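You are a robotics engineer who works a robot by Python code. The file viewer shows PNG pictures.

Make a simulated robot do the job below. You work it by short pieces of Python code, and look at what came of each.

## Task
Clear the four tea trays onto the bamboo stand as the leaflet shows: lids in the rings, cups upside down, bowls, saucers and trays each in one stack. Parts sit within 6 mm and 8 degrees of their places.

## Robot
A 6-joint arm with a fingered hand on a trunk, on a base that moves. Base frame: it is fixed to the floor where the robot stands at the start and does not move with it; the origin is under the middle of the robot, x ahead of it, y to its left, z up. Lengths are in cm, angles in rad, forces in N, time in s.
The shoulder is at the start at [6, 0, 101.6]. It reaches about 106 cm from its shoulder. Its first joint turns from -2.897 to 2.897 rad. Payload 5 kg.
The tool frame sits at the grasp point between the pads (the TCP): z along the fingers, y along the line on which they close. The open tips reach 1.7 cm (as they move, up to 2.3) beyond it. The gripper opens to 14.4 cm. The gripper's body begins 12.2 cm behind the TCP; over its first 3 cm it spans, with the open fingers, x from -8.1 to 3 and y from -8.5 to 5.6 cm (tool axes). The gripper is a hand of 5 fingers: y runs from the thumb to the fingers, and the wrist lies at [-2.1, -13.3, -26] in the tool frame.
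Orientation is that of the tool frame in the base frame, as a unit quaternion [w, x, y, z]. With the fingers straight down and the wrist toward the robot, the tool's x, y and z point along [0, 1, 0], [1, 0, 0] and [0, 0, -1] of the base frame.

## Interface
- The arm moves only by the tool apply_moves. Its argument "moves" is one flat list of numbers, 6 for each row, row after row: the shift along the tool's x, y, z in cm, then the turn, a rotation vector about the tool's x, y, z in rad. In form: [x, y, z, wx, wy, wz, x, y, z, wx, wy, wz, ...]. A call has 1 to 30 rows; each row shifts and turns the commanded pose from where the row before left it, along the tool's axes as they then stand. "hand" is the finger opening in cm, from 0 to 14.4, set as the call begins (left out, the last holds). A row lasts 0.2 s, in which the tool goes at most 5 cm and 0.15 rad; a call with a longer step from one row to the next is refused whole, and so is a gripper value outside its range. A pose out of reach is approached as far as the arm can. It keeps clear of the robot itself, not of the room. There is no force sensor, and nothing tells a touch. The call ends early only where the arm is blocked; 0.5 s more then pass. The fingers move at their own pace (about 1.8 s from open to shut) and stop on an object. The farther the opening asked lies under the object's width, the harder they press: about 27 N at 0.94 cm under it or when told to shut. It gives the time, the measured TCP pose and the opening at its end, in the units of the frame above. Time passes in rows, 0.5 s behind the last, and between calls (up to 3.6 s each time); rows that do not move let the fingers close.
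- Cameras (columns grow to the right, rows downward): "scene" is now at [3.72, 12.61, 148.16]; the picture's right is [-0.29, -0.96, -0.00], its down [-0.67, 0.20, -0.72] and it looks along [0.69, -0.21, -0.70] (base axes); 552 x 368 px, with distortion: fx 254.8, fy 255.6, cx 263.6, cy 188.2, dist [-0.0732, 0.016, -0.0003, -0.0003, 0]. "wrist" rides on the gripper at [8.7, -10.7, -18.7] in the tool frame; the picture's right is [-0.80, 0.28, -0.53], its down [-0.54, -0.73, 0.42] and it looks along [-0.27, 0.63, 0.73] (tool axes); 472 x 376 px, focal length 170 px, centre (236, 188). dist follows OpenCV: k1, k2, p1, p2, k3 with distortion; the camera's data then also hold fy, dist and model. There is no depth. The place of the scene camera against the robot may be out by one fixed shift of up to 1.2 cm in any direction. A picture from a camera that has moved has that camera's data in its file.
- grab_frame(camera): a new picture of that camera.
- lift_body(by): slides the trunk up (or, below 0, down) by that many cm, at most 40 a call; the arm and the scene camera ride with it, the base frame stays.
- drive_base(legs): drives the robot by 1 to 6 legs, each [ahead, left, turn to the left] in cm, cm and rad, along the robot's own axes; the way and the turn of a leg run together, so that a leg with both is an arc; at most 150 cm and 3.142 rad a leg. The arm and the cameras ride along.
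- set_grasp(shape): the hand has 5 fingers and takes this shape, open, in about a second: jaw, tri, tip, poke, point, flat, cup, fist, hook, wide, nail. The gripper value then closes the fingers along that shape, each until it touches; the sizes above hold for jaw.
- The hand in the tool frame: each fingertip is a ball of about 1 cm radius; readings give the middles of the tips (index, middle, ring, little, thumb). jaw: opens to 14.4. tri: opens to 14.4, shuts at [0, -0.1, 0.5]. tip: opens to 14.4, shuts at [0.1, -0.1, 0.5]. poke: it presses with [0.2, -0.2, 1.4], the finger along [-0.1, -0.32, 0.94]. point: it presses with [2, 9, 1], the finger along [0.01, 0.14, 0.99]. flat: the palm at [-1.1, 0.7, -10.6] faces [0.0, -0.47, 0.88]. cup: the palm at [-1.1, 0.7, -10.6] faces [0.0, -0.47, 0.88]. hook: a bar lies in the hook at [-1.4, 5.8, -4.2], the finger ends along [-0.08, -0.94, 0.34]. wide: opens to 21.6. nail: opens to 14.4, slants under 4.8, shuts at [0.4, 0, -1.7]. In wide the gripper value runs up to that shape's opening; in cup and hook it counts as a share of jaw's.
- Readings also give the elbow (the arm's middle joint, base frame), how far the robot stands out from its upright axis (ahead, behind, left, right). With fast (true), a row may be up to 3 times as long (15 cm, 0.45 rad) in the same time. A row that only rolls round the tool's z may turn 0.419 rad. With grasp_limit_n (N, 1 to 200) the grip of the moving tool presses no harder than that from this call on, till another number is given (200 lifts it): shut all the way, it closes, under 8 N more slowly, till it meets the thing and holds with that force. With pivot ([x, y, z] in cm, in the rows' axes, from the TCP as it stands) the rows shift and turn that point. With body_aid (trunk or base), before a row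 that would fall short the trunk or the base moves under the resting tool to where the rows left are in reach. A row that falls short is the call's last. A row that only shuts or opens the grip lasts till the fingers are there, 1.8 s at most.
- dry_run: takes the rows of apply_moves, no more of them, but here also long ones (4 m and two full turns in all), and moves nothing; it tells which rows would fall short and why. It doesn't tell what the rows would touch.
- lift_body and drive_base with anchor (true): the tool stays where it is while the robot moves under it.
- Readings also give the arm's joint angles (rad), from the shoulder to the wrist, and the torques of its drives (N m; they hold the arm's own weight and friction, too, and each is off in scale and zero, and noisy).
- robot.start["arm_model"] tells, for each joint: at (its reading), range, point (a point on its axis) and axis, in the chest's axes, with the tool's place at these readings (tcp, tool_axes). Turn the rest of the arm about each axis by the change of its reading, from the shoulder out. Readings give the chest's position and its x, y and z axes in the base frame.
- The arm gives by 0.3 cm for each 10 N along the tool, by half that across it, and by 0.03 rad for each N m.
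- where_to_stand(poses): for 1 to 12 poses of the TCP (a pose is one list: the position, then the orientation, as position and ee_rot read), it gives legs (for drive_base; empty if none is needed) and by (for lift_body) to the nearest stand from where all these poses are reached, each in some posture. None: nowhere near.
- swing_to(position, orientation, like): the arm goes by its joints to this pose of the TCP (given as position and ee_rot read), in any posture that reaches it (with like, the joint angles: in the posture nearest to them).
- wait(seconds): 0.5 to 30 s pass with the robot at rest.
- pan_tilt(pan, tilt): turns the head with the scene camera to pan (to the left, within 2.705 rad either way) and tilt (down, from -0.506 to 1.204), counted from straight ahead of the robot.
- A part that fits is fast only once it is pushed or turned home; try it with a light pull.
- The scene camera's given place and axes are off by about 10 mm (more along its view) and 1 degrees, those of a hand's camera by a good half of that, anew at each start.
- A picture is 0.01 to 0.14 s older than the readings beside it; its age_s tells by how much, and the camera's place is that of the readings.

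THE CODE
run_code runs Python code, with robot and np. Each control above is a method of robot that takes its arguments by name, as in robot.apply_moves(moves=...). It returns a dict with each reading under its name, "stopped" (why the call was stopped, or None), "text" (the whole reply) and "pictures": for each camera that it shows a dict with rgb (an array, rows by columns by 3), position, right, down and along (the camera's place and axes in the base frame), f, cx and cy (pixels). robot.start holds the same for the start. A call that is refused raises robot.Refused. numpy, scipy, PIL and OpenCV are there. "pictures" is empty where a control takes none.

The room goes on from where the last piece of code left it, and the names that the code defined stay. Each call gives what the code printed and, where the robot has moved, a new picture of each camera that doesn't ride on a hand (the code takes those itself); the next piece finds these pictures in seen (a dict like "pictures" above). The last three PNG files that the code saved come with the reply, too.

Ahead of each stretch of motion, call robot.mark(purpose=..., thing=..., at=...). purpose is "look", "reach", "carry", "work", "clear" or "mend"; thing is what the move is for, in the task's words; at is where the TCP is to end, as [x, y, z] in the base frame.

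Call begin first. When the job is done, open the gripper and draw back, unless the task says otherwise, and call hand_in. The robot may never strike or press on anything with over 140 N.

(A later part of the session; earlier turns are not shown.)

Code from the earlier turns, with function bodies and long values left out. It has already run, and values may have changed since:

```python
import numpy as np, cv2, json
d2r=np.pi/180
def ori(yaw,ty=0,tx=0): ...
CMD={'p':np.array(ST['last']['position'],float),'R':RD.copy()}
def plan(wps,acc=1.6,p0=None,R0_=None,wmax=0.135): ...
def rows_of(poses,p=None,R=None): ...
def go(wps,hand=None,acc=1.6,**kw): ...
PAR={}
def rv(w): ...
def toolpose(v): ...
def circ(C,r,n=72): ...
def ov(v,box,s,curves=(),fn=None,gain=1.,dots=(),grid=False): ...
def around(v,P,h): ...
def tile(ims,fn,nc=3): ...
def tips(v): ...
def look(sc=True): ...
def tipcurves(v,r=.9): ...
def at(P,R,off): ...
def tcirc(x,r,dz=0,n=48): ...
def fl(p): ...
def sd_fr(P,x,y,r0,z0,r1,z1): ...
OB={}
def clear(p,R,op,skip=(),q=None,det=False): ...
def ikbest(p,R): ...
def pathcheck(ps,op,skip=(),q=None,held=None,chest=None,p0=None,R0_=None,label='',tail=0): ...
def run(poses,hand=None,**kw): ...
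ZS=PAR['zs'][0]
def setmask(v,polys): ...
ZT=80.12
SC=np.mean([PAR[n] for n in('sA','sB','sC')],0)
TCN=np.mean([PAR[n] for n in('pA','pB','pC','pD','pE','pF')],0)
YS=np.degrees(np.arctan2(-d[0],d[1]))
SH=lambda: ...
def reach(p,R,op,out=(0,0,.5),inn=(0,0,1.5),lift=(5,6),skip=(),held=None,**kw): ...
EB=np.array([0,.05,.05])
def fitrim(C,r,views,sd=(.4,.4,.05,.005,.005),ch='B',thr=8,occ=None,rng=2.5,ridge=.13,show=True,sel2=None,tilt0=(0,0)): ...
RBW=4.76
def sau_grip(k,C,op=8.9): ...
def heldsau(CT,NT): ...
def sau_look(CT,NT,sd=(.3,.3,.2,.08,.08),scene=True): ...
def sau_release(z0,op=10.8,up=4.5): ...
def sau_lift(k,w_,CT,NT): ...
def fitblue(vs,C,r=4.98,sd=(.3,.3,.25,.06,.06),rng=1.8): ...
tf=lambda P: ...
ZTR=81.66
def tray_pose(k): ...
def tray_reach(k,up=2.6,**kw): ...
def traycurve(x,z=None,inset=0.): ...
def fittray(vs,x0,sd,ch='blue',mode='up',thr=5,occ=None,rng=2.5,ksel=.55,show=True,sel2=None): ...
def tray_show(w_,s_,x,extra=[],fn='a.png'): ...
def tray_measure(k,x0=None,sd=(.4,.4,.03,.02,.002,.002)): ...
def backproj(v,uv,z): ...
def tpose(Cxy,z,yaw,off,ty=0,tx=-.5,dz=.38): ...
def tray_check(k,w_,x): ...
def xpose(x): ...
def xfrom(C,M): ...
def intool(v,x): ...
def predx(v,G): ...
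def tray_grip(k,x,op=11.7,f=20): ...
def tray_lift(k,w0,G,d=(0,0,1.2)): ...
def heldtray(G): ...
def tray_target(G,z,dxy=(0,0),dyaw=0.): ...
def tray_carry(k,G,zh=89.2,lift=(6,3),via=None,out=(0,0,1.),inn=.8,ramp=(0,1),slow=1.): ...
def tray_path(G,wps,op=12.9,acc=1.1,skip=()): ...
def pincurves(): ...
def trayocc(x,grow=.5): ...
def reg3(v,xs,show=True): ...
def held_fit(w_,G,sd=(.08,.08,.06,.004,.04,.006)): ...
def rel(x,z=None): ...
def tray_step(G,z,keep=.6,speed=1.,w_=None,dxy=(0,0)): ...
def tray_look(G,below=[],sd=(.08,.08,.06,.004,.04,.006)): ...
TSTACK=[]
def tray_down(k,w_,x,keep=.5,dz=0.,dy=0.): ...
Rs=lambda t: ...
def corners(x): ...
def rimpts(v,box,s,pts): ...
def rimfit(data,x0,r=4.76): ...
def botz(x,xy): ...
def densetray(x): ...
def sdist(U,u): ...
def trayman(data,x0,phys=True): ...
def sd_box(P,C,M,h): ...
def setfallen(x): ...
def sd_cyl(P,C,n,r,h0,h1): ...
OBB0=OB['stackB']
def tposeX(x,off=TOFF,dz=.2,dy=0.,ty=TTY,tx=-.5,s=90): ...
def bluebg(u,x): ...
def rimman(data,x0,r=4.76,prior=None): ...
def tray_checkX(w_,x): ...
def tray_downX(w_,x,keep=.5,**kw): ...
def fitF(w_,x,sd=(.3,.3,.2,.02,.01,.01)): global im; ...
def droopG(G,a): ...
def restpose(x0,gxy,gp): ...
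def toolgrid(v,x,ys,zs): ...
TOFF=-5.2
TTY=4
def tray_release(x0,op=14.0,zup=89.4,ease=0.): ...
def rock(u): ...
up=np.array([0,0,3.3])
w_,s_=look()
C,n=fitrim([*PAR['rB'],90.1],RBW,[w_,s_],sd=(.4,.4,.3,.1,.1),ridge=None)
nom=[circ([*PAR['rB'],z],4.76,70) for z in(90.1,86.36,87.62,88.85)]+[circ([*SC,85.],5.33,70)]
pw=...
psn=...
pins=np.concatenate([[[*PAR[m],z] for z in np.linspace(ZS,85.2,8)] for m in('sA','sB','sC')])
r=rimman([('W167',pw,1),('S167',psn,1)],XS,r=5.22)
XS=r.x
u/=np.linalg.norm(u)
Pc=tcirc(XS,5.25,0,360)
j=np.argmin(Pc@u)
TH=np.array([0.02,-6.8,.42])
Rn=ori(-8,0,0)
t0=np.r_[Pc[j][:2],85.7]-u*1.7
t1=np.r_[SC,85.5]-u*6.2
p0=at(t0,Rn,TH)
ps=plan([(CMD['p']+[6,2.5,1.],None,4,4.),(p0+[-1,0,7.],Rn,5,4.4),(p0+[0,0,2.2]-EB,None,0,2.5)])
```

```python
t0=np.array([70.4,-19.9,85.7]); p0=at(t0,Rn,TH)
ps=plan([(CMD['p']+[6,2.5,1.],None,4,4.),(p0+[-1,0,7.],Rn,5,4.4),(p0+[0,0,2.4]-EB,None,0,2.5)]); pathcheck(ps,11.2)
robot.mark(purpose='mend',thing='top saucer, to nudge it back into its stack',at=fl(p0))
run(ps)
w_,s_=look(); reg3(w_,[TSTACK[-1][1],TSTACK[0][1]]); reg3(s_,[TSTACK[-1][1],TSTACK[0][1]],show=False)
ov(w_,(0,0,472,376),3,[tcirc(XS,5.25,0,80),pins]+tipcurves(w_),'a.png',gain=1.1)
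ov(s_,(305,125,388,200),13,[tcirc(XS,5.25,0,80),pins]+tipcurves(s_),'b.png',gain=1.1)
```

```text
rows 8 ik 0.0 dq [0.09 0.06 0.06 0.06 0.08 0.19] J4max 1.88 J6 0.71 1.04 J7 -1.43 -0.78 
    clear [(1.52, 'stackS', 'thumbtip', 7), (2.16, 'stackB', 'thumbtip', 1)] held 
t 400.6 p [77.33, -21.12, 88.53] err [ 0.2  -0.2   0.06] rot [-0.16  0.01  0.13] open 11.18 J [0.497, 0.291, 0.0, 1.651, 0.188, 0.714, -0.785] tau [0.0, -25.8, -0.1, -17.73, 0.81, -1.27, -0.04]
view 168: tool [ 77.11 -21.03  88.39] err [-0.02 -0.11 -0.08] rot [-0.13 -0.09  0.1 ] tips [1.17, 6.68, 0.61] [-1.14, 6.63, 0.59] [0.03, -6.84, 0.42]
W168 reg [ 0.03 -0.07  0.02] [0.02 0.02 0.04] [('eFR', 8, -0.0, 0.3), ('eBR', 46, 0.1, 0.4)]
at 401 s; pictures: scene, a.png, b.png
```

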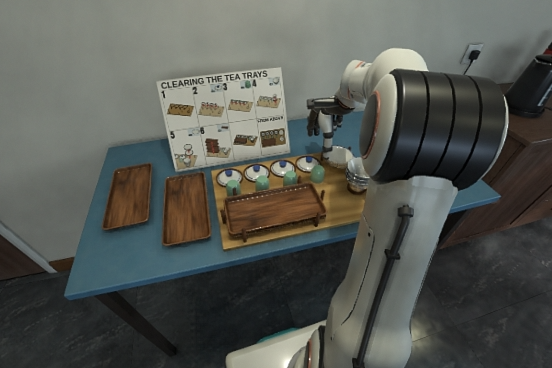

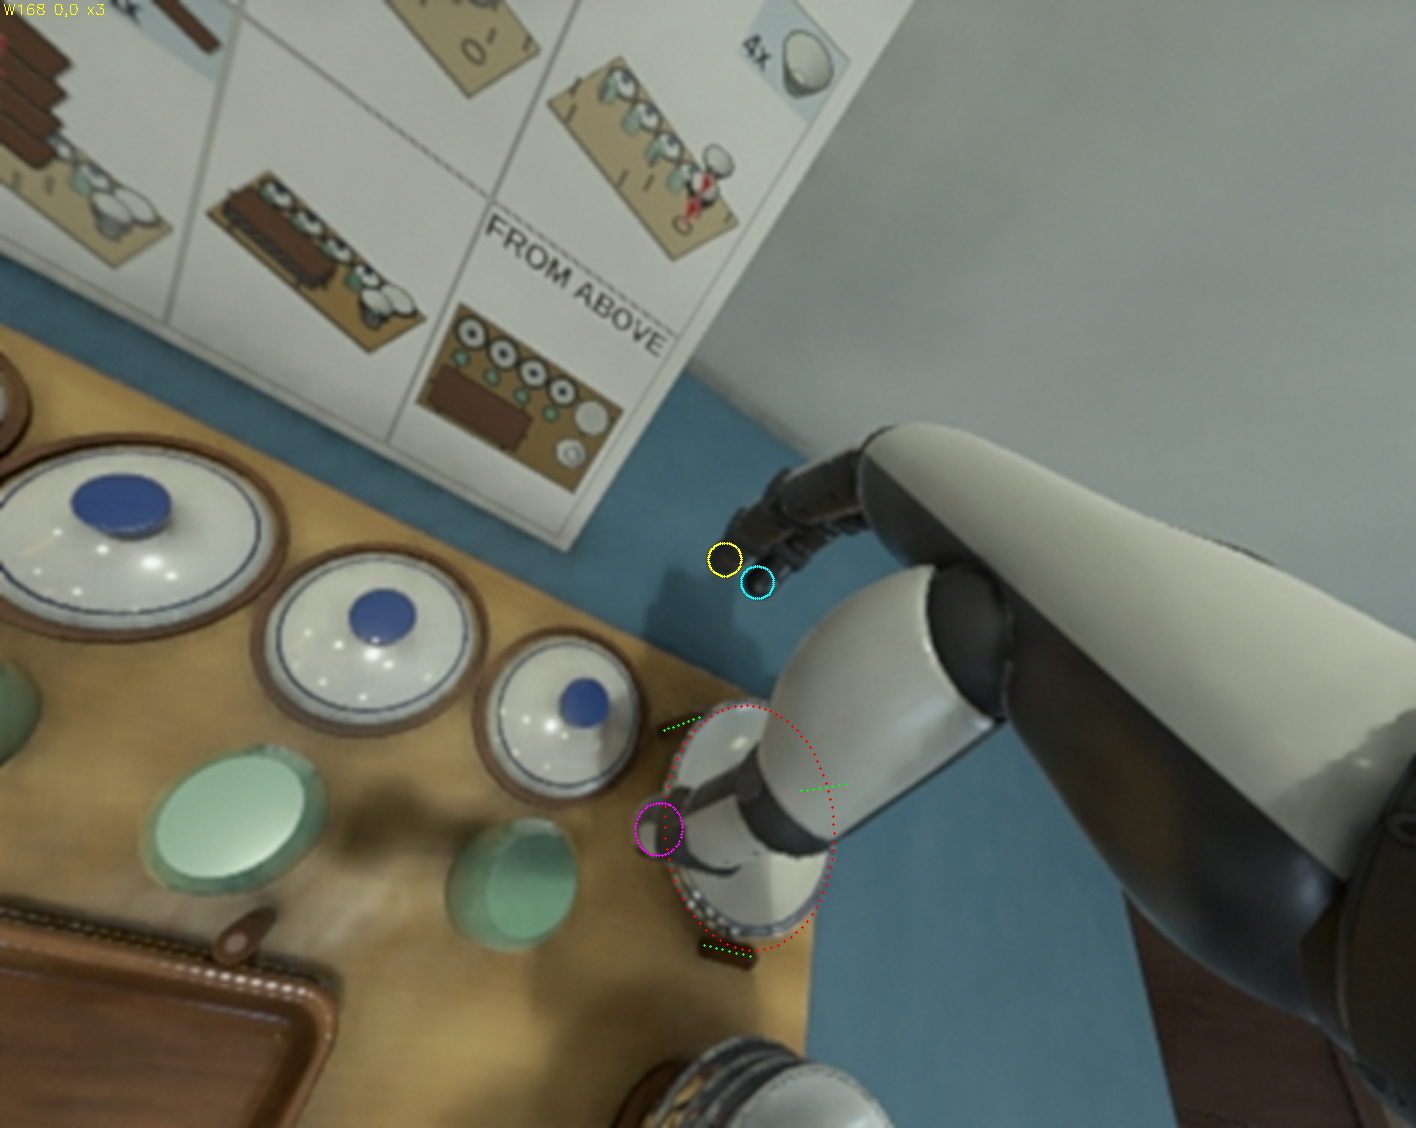

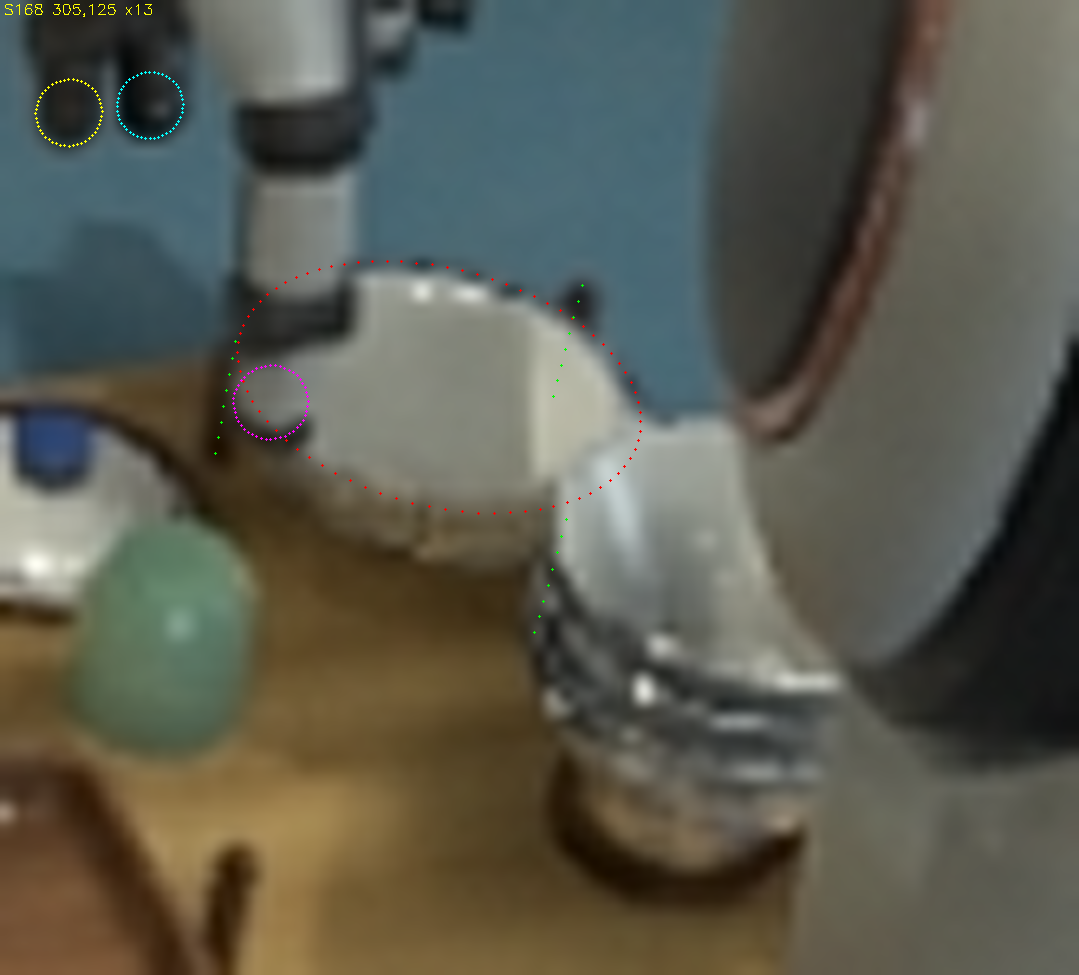

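```python
ov(w_,(205,222,295,332),11,[],'a.png',gain=1.15)
```

```text
at 401 s; pictures: a.png
```

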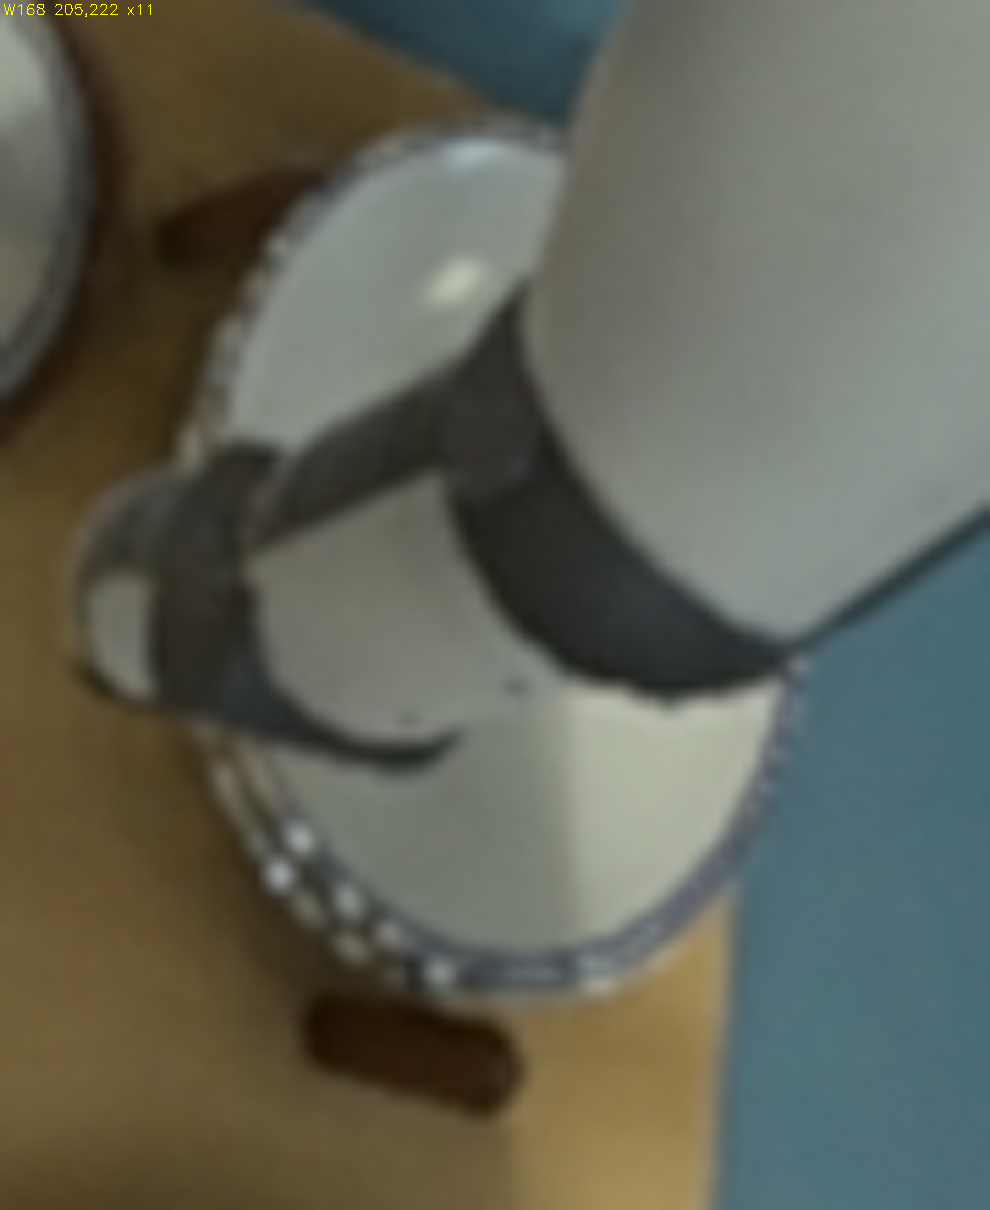

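```python
p8=rimpts('W168',(205,222),11,[(540,122),(470,115),(390,135),(320,182),(262,250),(222,340),(205,420),(240,760),(280,845),(335,920),(410,978),(500,1003),(600,995),(680,945),(745,865),(790,760),(810,665)])
for rr in(5.2,5.33):
    r=rimman([('W168',p8,1),('W167',pw,.7),('S167',psn,.7)],XS,r=rr); print(r.x[:3],r.x[:2]-SC,r.x[3:]/d2r,np.sqrt(np.mean(r.fun**2)))
r=rimman([('W168',p8,1),('W167',pw,.7),('S167',psn,.7)],XS,r=5.27); XS=r.x
u=np.r_[SC-XS[:2],0]; u/=np.linalg.norm(u); print(u)
Pc=tcirc(XS,5.27,0,360); j=np.argmin(Pc@u); print('contact',Pc[j], 'thumb',tips(w_)[4])
print({m:round(np.linalg.norm(PAR[m]-XS[:2])-5.27-.38,2) for m in('sA','sB','sC')})
tile([ov(w_,(205,222,295,332),7,[tcirc(XS,5.27,0,80),circ([*SC,84.35],5.27,80),pins],gain=1.15),ov('S167',(318,138,363,178),17,[tcirc(XS,5.27,0,80),circ([*SC,84.35],5.27,80)],gain=1.1)],'a.png')
```

```text
[ 72.83 -26.42  85.65] [-0.13  0.97] [ 0.64 -1.12] 0.6033335431806778
[ 72.92 -26.6   85.44] [-0.03  0.79] [ 2.07 -0.68] 0.43255937318291265
[ 0.09 -1.    0.  ]
contact [ 72.42 -21.27  85.66] thumb [ 70.42 -20.06  88.  ]
{'sA': np.float64(-0.39), 'sB': np.float64(1.09), 'sC': np.float64(0.24)}
at 401 s; pictures: a.png
```

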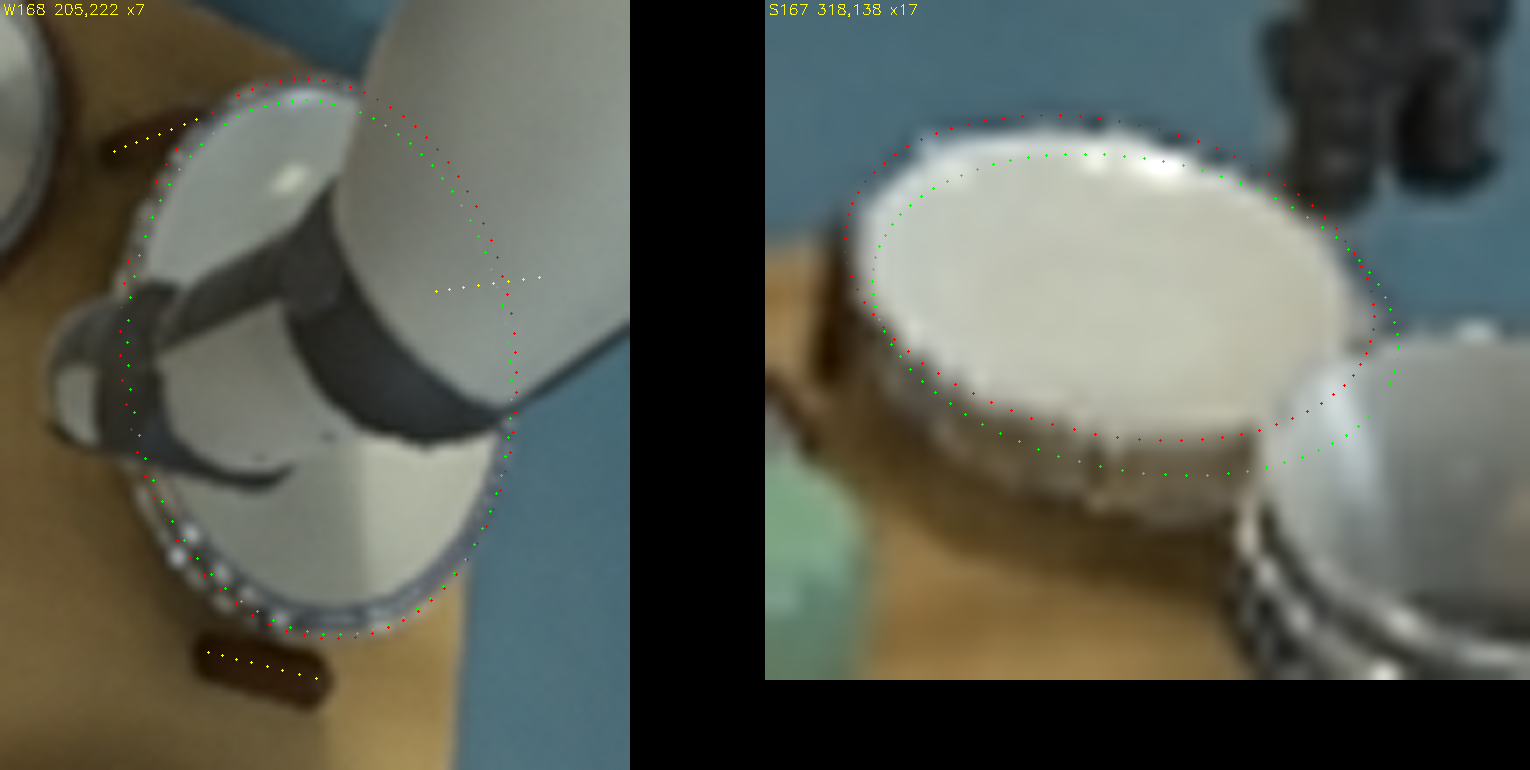

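```python
p_,R_=toolpose(w_); e=(p_-CMD['p'])*.6
t0=np.r_[Pc[j][:2],85.6]-u*1.7; t1=np.r_[SC,85.55]-u*6.3
pa,pb=at(t0,Rn,TH)-e,at(t1,Rn,TH)-e; print(t0,t1,clear(pa,Rn,11.2,skip=('stackS',),det=True))
robot.mark(purpose='mend',thing='top saucer, nudge it back into its stack',at=fl(pb))
w0=w_
go([(pa+[0,0,1.2],None,.8,1.5),(pa,None,.35,1.),(pb,None,0,.3)])
w_,s_=look(); reg3(w_,[TSTACK[-1][1],TSTACK[0][1]]); reg3(s_,[TSTACK[-1][1],TSTACK[0][1]],show=False); print(tips(w_)[4])
tile([ov(w_,(205,205,315,332),7,[tcirc(XS,5.27,0,80),circ([*SC,85.],5.27,80),pins]+tipcurves(w_),gain=1.15),ov(s_,(315,130,365,180),17,[tcirc(XS,5.27,0,80),circ([*SC,85.],5.27,80)]+tipcurves(s_),gain=1.1)],'a.png')
```

```text
[ 72.27 -19.58  85.6 ] [ 72.39 -21.12  85.55] [(2.15, 'pcup4', 'thumbtip'), (2.31, 'lid4', 'thumbtip'), (3.17, 'stand', 'thumbtip')]
t 402.8 p [79.08, -22.07, 86.03] err [-0.   -0.05  0.04] rot [-0.16  0.01 -0.03] open 11.18 J [0.497, 0.368, 0.0, 1.606, 0.215, 0.681, -0.796] tau [0.18, -27.27, 0.1, -18.09, 0.79, -1.33, -0.08]
view 169: tool [ 78.95 -21.98  85.98] err [-0.14  0.04 -0.01] rot [-0.03 -0.01  0.1 ] tips [1.17, 6.68, 0.61] [-1.14, 6.63, 0.59] [0.03, -6.84, 0.42]
W169 reg [ 0.06 -0.05  0.  ] [0.01 0.02 0.02] [('eFR', 8, 0.2, 0.4), ('eBR', 42, 0.1, 0.3)]
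[ 72.24 -21.04  85.61]
at 403 s; pictures: scene, a.png
```

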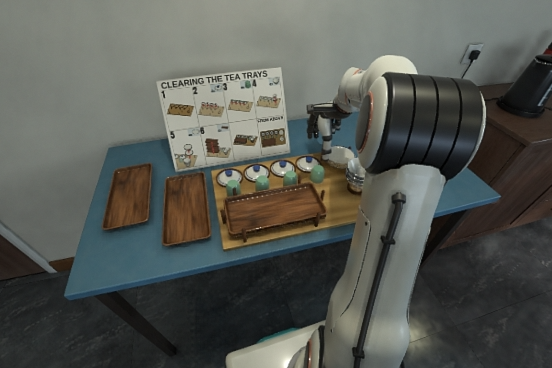

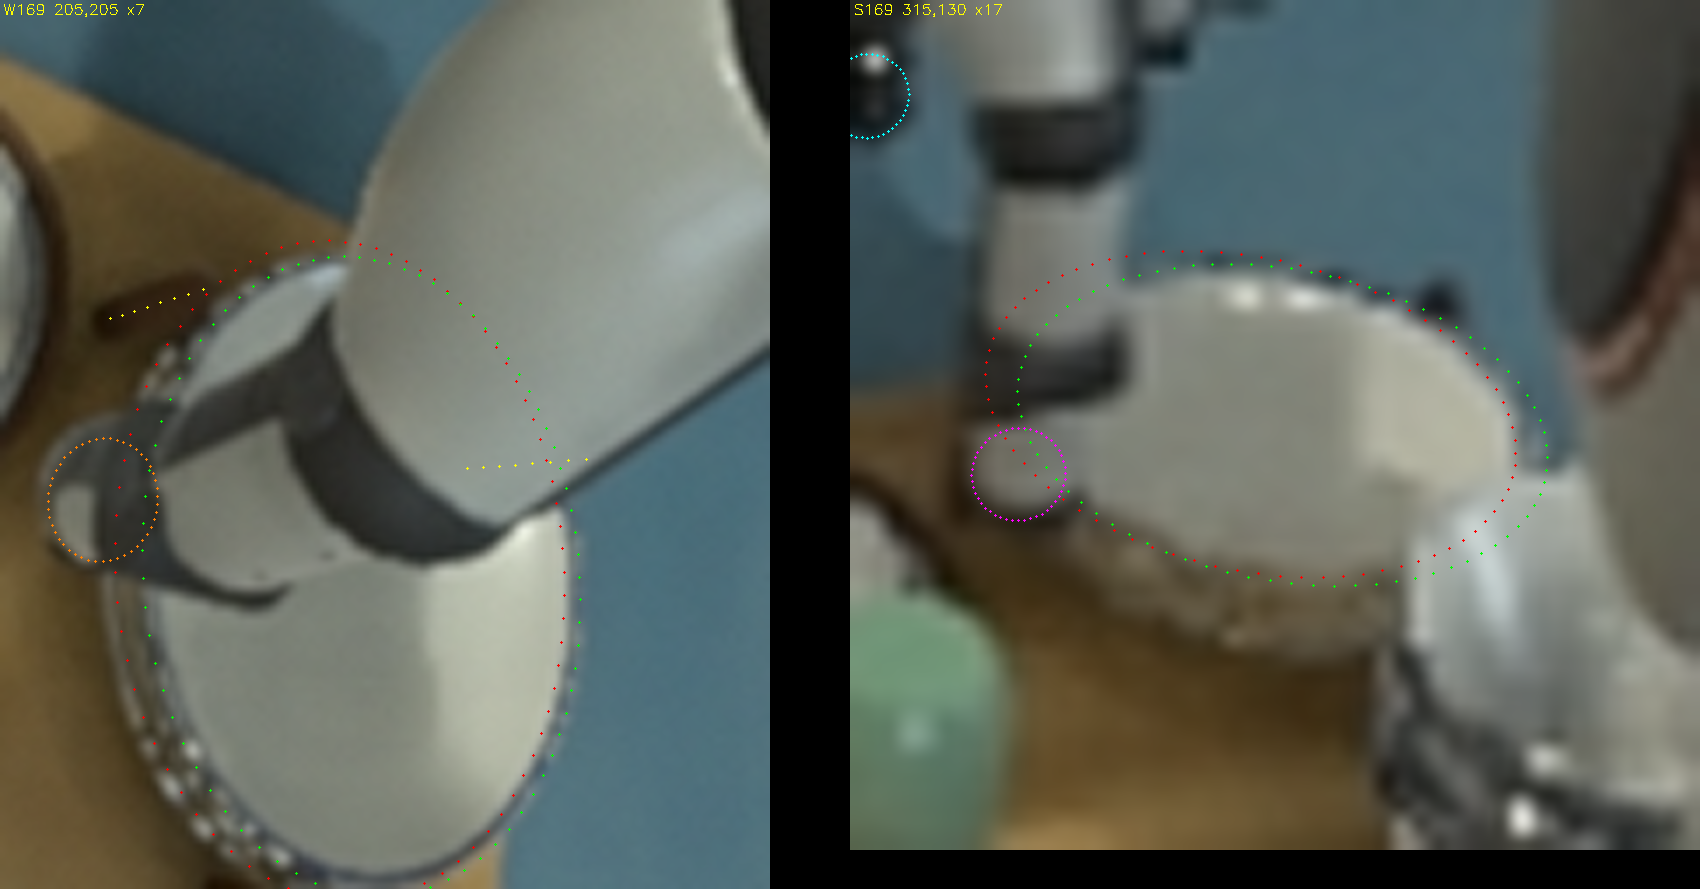

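```python
noms=[circ([*SC,z],5.3,110) for z in(85.,84.3,83.62,82.94)]
tile([ov(w_,(210,232,300,350),9,noms+[pins],gain=1.3),ov(w_,(210,232,300,350),9,[],gain=1.5)],'a.png')
tile([ov(s_,(320,140,365,175),18,noms,gain=1.5),ov(s_,(320,140,365,175),18,[],gain=1.5)],'b.png')
```

```text
at 403 s; pictures: a.png, b.png
```

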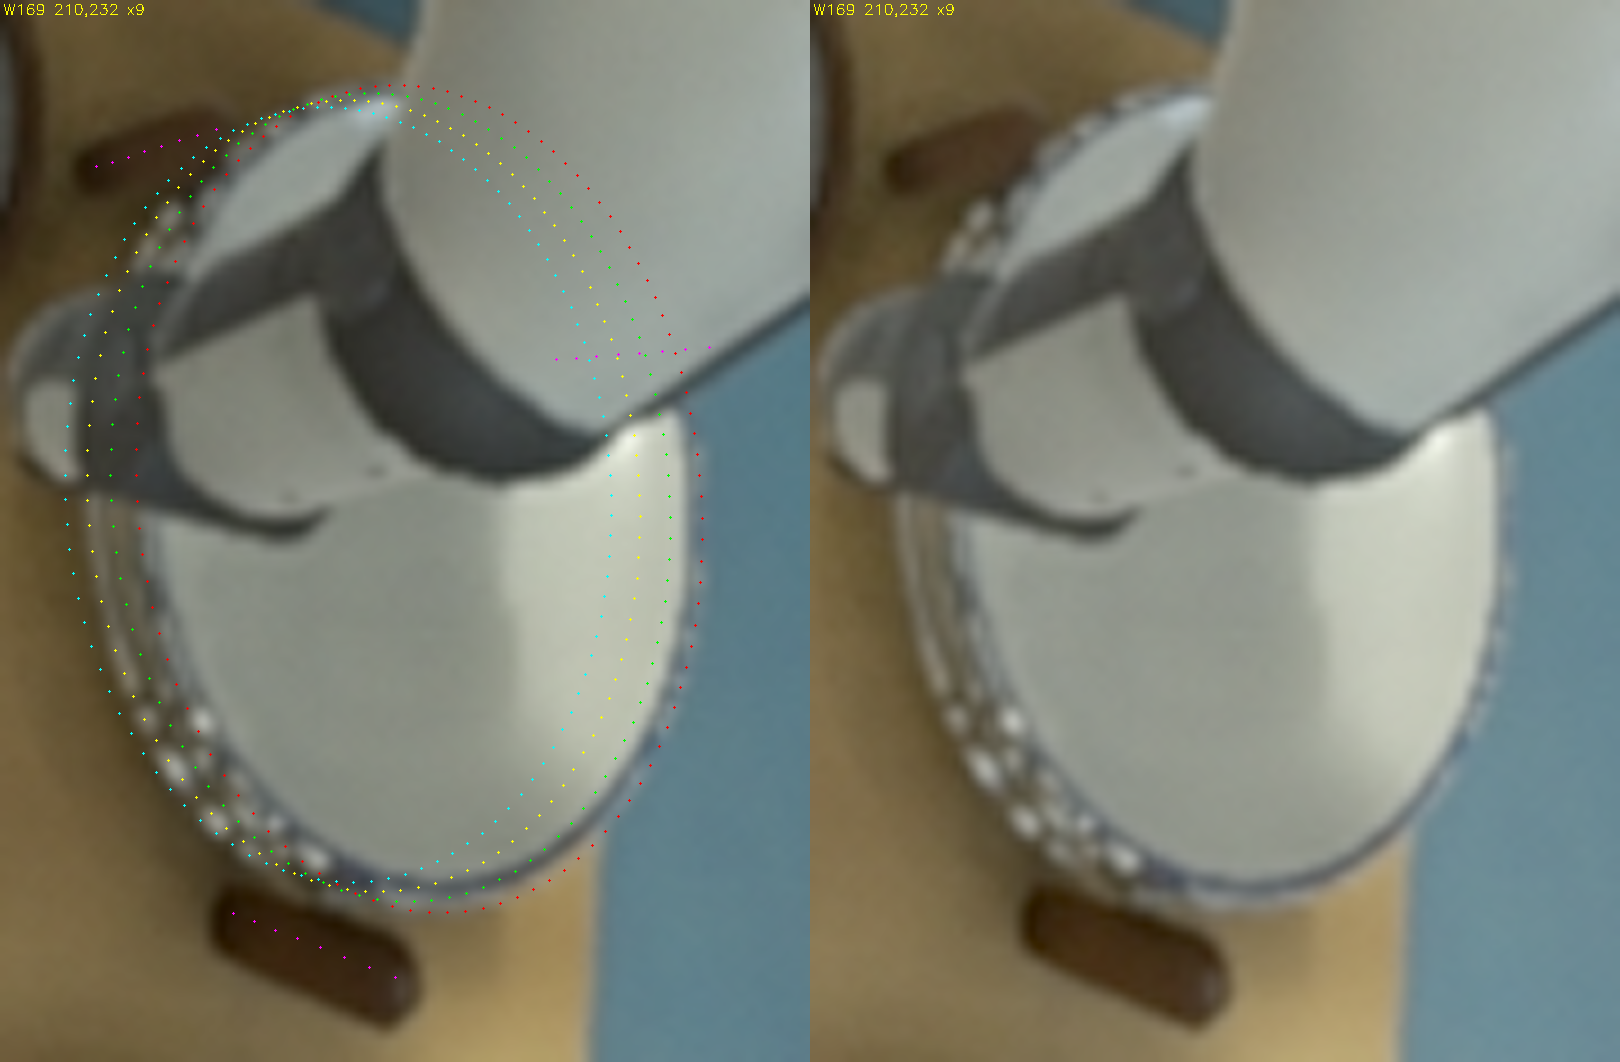

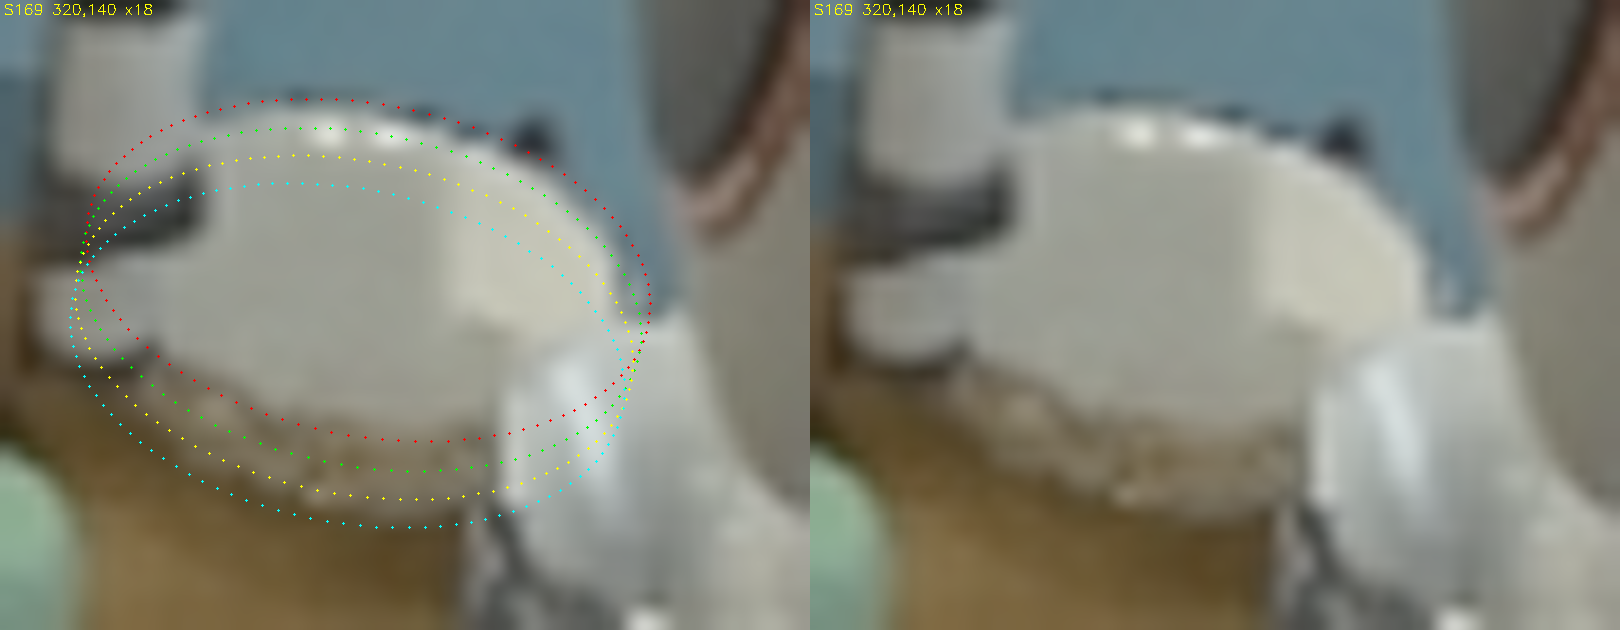

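```python
OB['stackS']=lambda P:sd_fr(P,*SC,5.3,ZS+1.2,5.3,85.05)
setmask(s_,[])
for k in(1,2):
    x=fittray([s_],[*PAR[f'T{k}'][:2],ZTR,PAR[f'T{k}'][2],0,0],(.4,.4,.01,.02,.001,.001)); print(k,x[:2]-PAR[f'T{k}'][:2],(x[3]-PAR[f'T{k}'][2])/d2r)
def tpose(Cxy,z,yaw,off,ty=0,tx=0.,dz=.2):
    R0_=ori(yaw,0,0); G=np.array([*Cxy,z])-R0_[:,0]*off; R=ori(yaw,ty,tx)
    return at(G,R,[0,.05,dz]),R
for k in(1,2):
    for s in(90,-90):
        p,R=tpose(PAR[f'T{k}'][:2],ZTR,np.degrees(PAR[f'T{k}'][2])+s,TOFF,TTY)
        try: q=ikbest(p,R)
        except Exception as e: q=None
        print(k,s,p,q,clear(p,R,14.4,q=q,skip=('tray1',) if k==2 else (),det=True))
for z in(85.85,87.27):
    for off in(-2,-3,-4,-4.5,-5):
        p,R=tpose(TCN,z,YS,off,3,dz=.1); print(z,off,[clear(p,R,op,skip=('stackT',),det=True)[:2] for op in(13.0,13.8)])
```

```text
tray [79.97 42.78 81.66] yaw,tilt [-1.7   0.01 -0.  ] sd [0.08 0.03 0.01] [0.2  0.06 0.06] [('S169', 64, -0.1, 0.4)]
1 [-0.09 -0.05] -0.013789292475241771
tray [69.42 25.68 81.66] yaw,tilt [-3.74  0.    0.  ] sd [0.07 0.02 0.01] [0.18 0.06 0.06] [('S169', 65, 0.0, 0.3)]
2 [-0.14 -0.01] -0.024510810766393706
1 90 [74.88 42.93 81.86] [-0.39  0.73  0.    1.16  0.32  1.32 -1.77] [(0.2, 'table', 'middletip'), (0.48, 'tray1', 'indextip'), (1.33, 'tray2', 'thumbtip')]
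1 -90 [85.25 42.73 81.86] None [(0.2, 'table', 'middletip'), (0.48, 'tray1', 'indextip'), (2.04, 'tray2', 'middletip')]
2 90 [64.38 25.98 81.86] [-0.16  0.3   0.    1.81  0.4   1.26 -2.07] [(-0.58, 'stand', 'thumbtip'), (0.2, 'table', 'middletip'), (0.48, 'tray2', 'indextip')]
2 -90 [74.73 25.41 81.86] [-0.56  0.67  0.    1.25 -1.17  1.93  1.69] [(-0.29, 'stand', 'middletip'), (0.2, 'table', 'middletip'), (0.48, 'tray2', 'indextip')]
85.85 -2 [[(-0.27, 'pcup2', 'middletip'), (3.01, 'stand', 'middletip')], [(-0.63, 'pcup2', 'middletip'), (3.01, 'stand', 'middletip')]]
85.85 -3 [[(-0.21, 'pcup2', 'middletip'), (3.01, 'stand', 'middletip')], [(-0.56, 'pcup2', 'middletip'), (3.01, 'stand', 'middletip')]]
85.85 -4 [[(0.16, 'pcup2', 'middletip'), (2.73, 'pcup1', 'indextip')], [(-0.13, 'pcup2', 'middletip'), (2.53, 'pcup1', 'indextip')]]
85.85 -4.5 [[(0.44, 'pcup2', 'middletip'), (2.32, 'pcup1', 'indextip')], [(0.17, 'pcup2', 'middletip'), (2.1, 'pcup1', 'indextip')]]
85.85 -5 [[(0.77, 'pcup2', 'middletip'), (1.93, 'pcup1', 'indextip')], [(0.52, 'pcup2', 'middletip'), (1.69, 'pcup1', 'indextip')]]
87.27 -2 [[(0.39, 'pcup2', 'middletip'), (4.43, 'stand', 'middletip')], [(0.14, 'pcup2', 'middletip'), (4.43, 'stand', 'middletip')]]
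87.27 -3 [[(0.45, 'pcup2', 'middletip'), (3.98, 'pcup1', 'indextip')], [(0.19, 'pcup2', 'middletip'), (3.82, 'pcup1', 'indextip')]]
87.27 -4 [[(0.78, 'pcup2', 'middletip'), (3.19, 'pcup1', 'indextip')], [(0.51, 'pcup2', 'middletip'), (3.01, 'pcup1', 'indextip')]]
87.27 -4.5 [[(1.04, 'pcup2', 'middletip'), (2.82, 'pcup1', 'indextip')], [(0.78, 'pcup2', 'middletip'), (2.62, 'pcup1', 'indextip')]]
87.27 -5 [[(1.35, 'pcup2', 'middletip'), (2.46, 'pcup1', 'indextip')], [(1.11, 'pcup2', 'middletip'), (2.24, 'pcup1', 'indextip')]]
at 403 s; pictures: none, as the robot has not moved
```

```python
TOFF=-4.8
p,R=tpose(PAR['T1'][:2],ZTR,np.degrees(PAR['T1'][2])+90,TOFF,TTY,dz=.15)
ps=reach(p+[0,0,2.6]-EB,R,14.4,out=(-.3,.5,2.5),inn=(0,0,1.5),lift=(6,7),via=[(70,8,97)],skip=('stackS',))
print([pp.round(1).tolist() for pp,_ in ps]); print(robot.dry_run(moves=rows_of(ps[:30]))['text'][:100])
print([clear(pp,RR,op,det=True)[0] for (pp,RR),op in zip(ps[:4],(11.8,13,14.4,14.4))])
```

```text
rows 19 ik 0.0 dq [0.07 0.1  0.11 0.02 0.05 0.07] J4max 1.72 J6 0.68 1.4 J7 -1.76 -0.79 
    clear [(1.46, 'tray1', 'middletip', 18), (2.11, 'pcup4', 'thumbtip', 0), (3.63, 'leaflet', 'indextip', 3), (5.57, 'pD', 'thumbtip', 5)] held 
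[[79.0, -21.8, 87.0], [78.6, -21.1, 89.4], [77.7, -17.9, 91.4], [76.8, -13.7, 92.5], [76.1, -9.3, 93.3], [75.5, -4.9, 93.7], [75.0, -0.5, 94.0], [74.6, 3.9, 94.1], [74.3, 8.3, 94.1], [74.1, 12.8, 94.0], [74.0, 17.2, 93.7], [74.0, 21.7, 93.3], [74.0, 26.1, 92.7], [74.2, 30.5, 92.0], [74.5, 34.8, 90.9], [74.8, 39.0, 89.5], [75.2, 42.2, 87.4], [75.3, 42.9, 85.3], [75.3, 42.9, 84.4]]
every row is in reach
fingertips at the last pose, as now bent (base frame): [[74.3, 49.4, 83.9], [7
[(1.03, 'stackS', 'thumbtip'), (3.28, 'pcup4', 'thumbtip'), (3.83, 'leaflet', 'indextip'), (4.19, 'leaflet', 'middletip')]
at 403 s; pictures: scene
```

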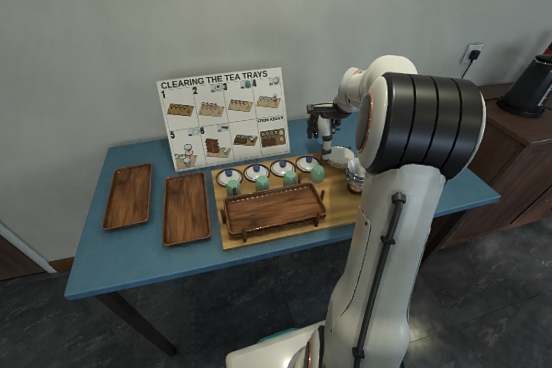

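```python
robot.mark(purpose='reach',thing='far left tray',at=fl(p))
run(ps,hand=14.4,grasp_limit_n=22)
w_,x=tray_measure(1); tray_checkX(w_,x)
s_='S'+w_[1:]
ov(s_,(305,130,390,205),12,[circ([*PAR['rB'],z],4.76,70) for z in(90.0,86.36,87.62,88.85)]+[circ([*SC,85.],5.3,70)],'c.png',gain=1.15)
```

```text
t 407.8 p [75.36, 42.82, 84.3] err [ 0.09 -0.05 -0.06] rot [-0.29  0.13 -0.03] open 13.89 J [-0.382, 0.723, 0.0, 1.105, 0.274, 1.388, -1.751] tau [0.55, -32.96, -0.11, -16.8, 2.23, 0.66, -0.09]
view 170: tool [75.34 42.85 84.3 ] err [ 0.06 -0.03 -0.06] rot [-0.15  0.13 -0.07] tips [1.34, 8.12, 0.54] [-1.14, 8.14, 0.55] [-0.01, -8.29, 0.33]
tray [80.2  42.93 81.64] yaw,tilt [-1.73  0.03  0.06] sd [0.02 0.02 0.02] [0.1  0.11 0.1 ] [('W170', 55, 0.1, 0.5)]
vs model [0.14 0.1 ] -0.05108393035818648
tips across [ 7.89  7.91 -8.52] along [-6.24 -3.76 -4.88] over rim [2.19 2.   2.35] hand y in tray [ 0.  1. -0.]
at 408 s; pictures: scene, a.png, b.png, c.png
```

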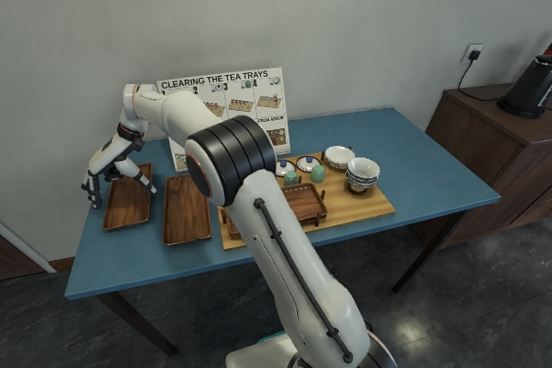

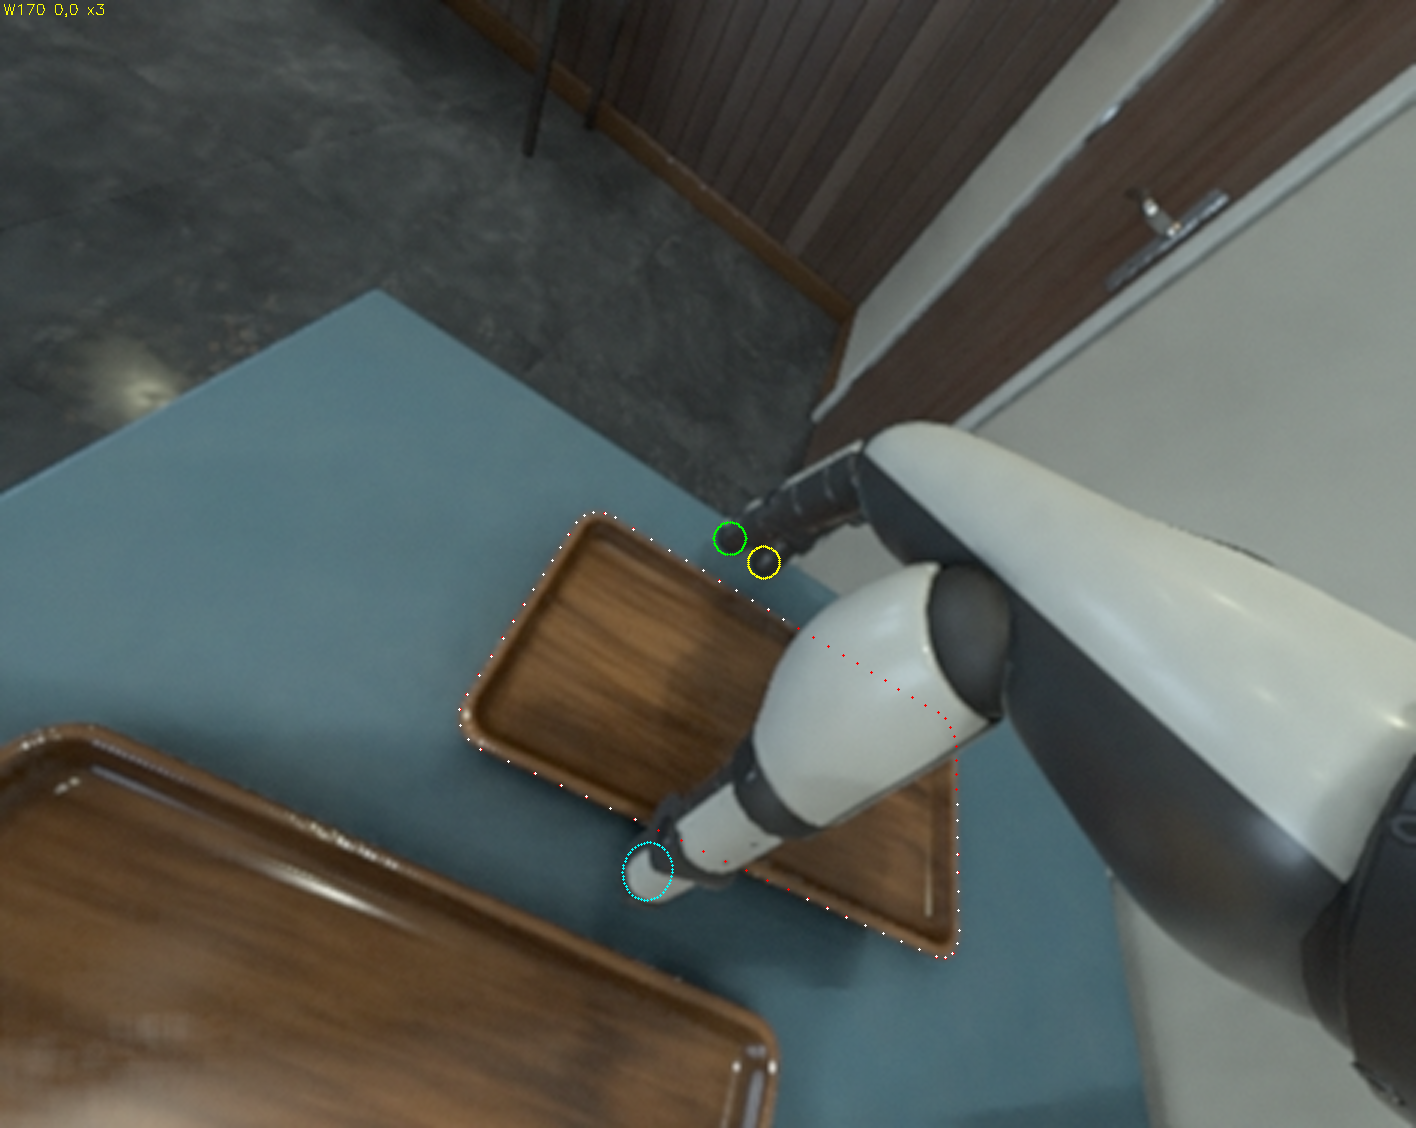

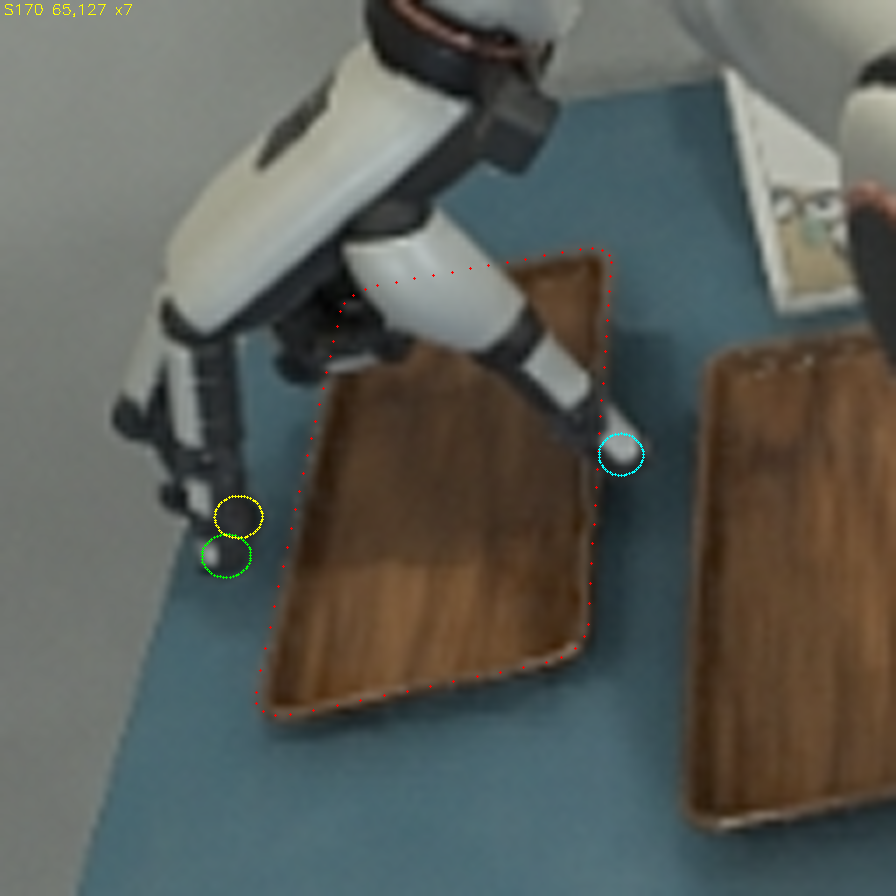

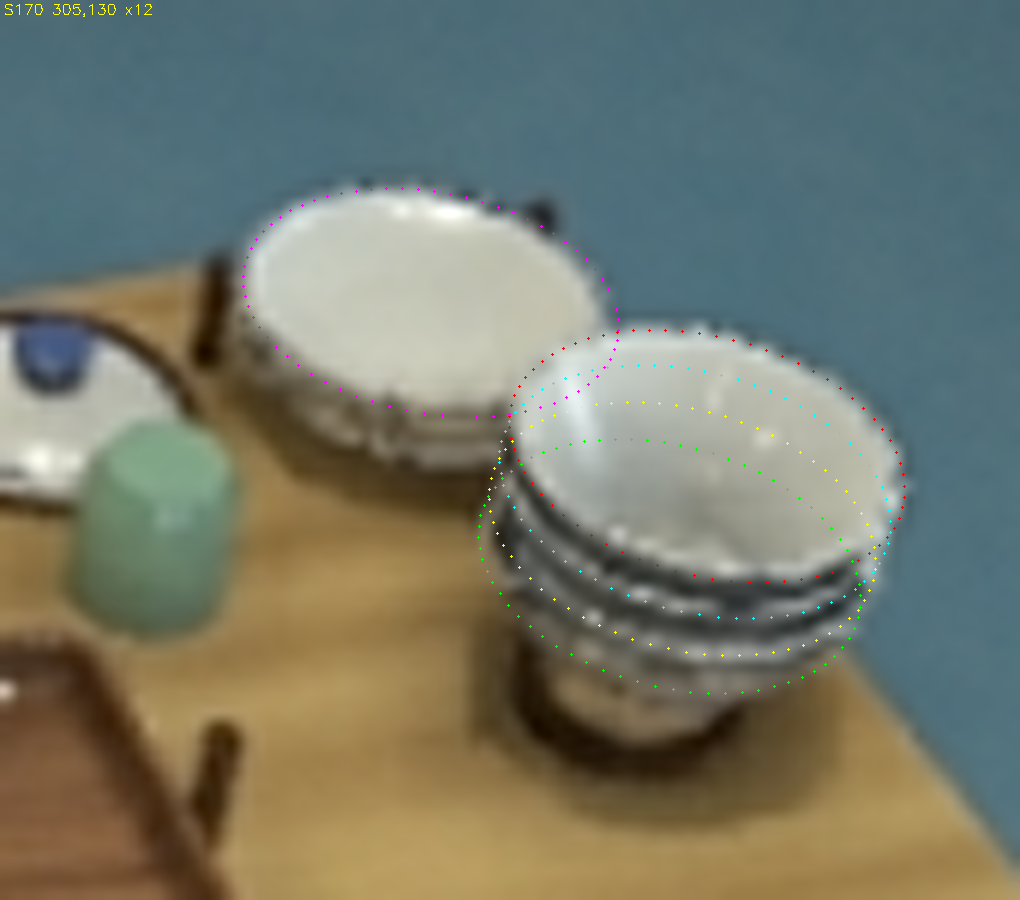

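```python
w_,x=tray_down(1,w_,x,dz=-.05); print(tips(w_)[[0,1,4],2]-ZT)
```

```text
t 409.0 p [75.46, 42.98, 81.77] err [ 0.07 -0.06 -0.05] rot [ 0.09 -0.04 -0.03] open 13.89 J [-0.38, 0.745, 0.0, 1.131, 0.312, 1.34, -1.773] tau [0.52, -33.44, 0.02, -16.76, 2.4, 0.6, -0.1]
view 171: tool [75.6  42.95 81.83] err [ 0.21 -0.09  0.01] rot [ 0.16 -0.03 -0.02] tips [1.34, 8.12, 0.54] [-1.14, 8.14, 0.55] [-0.01, -8.29, 0.33]
tray [80.24 42.95 81.75] yaw,tilt [-1.7   0.04 -0.02] sd [0.02 0.02 0.03] [0.1  0.15 0.13] [('W171', 57, -0.1, 0.8)]
vs model [0.18 0.12] -0.02139931619956143
tips across [ 7.98  8.   -8.43] along [-6.02 -3.55 -4.66] over rim [-0.33 -0.51 -0.28] yaw diff -0.013292091139533113
[1.3  1.12 1.35]
at 409 s; pictures: scene, a.png, b.png
```

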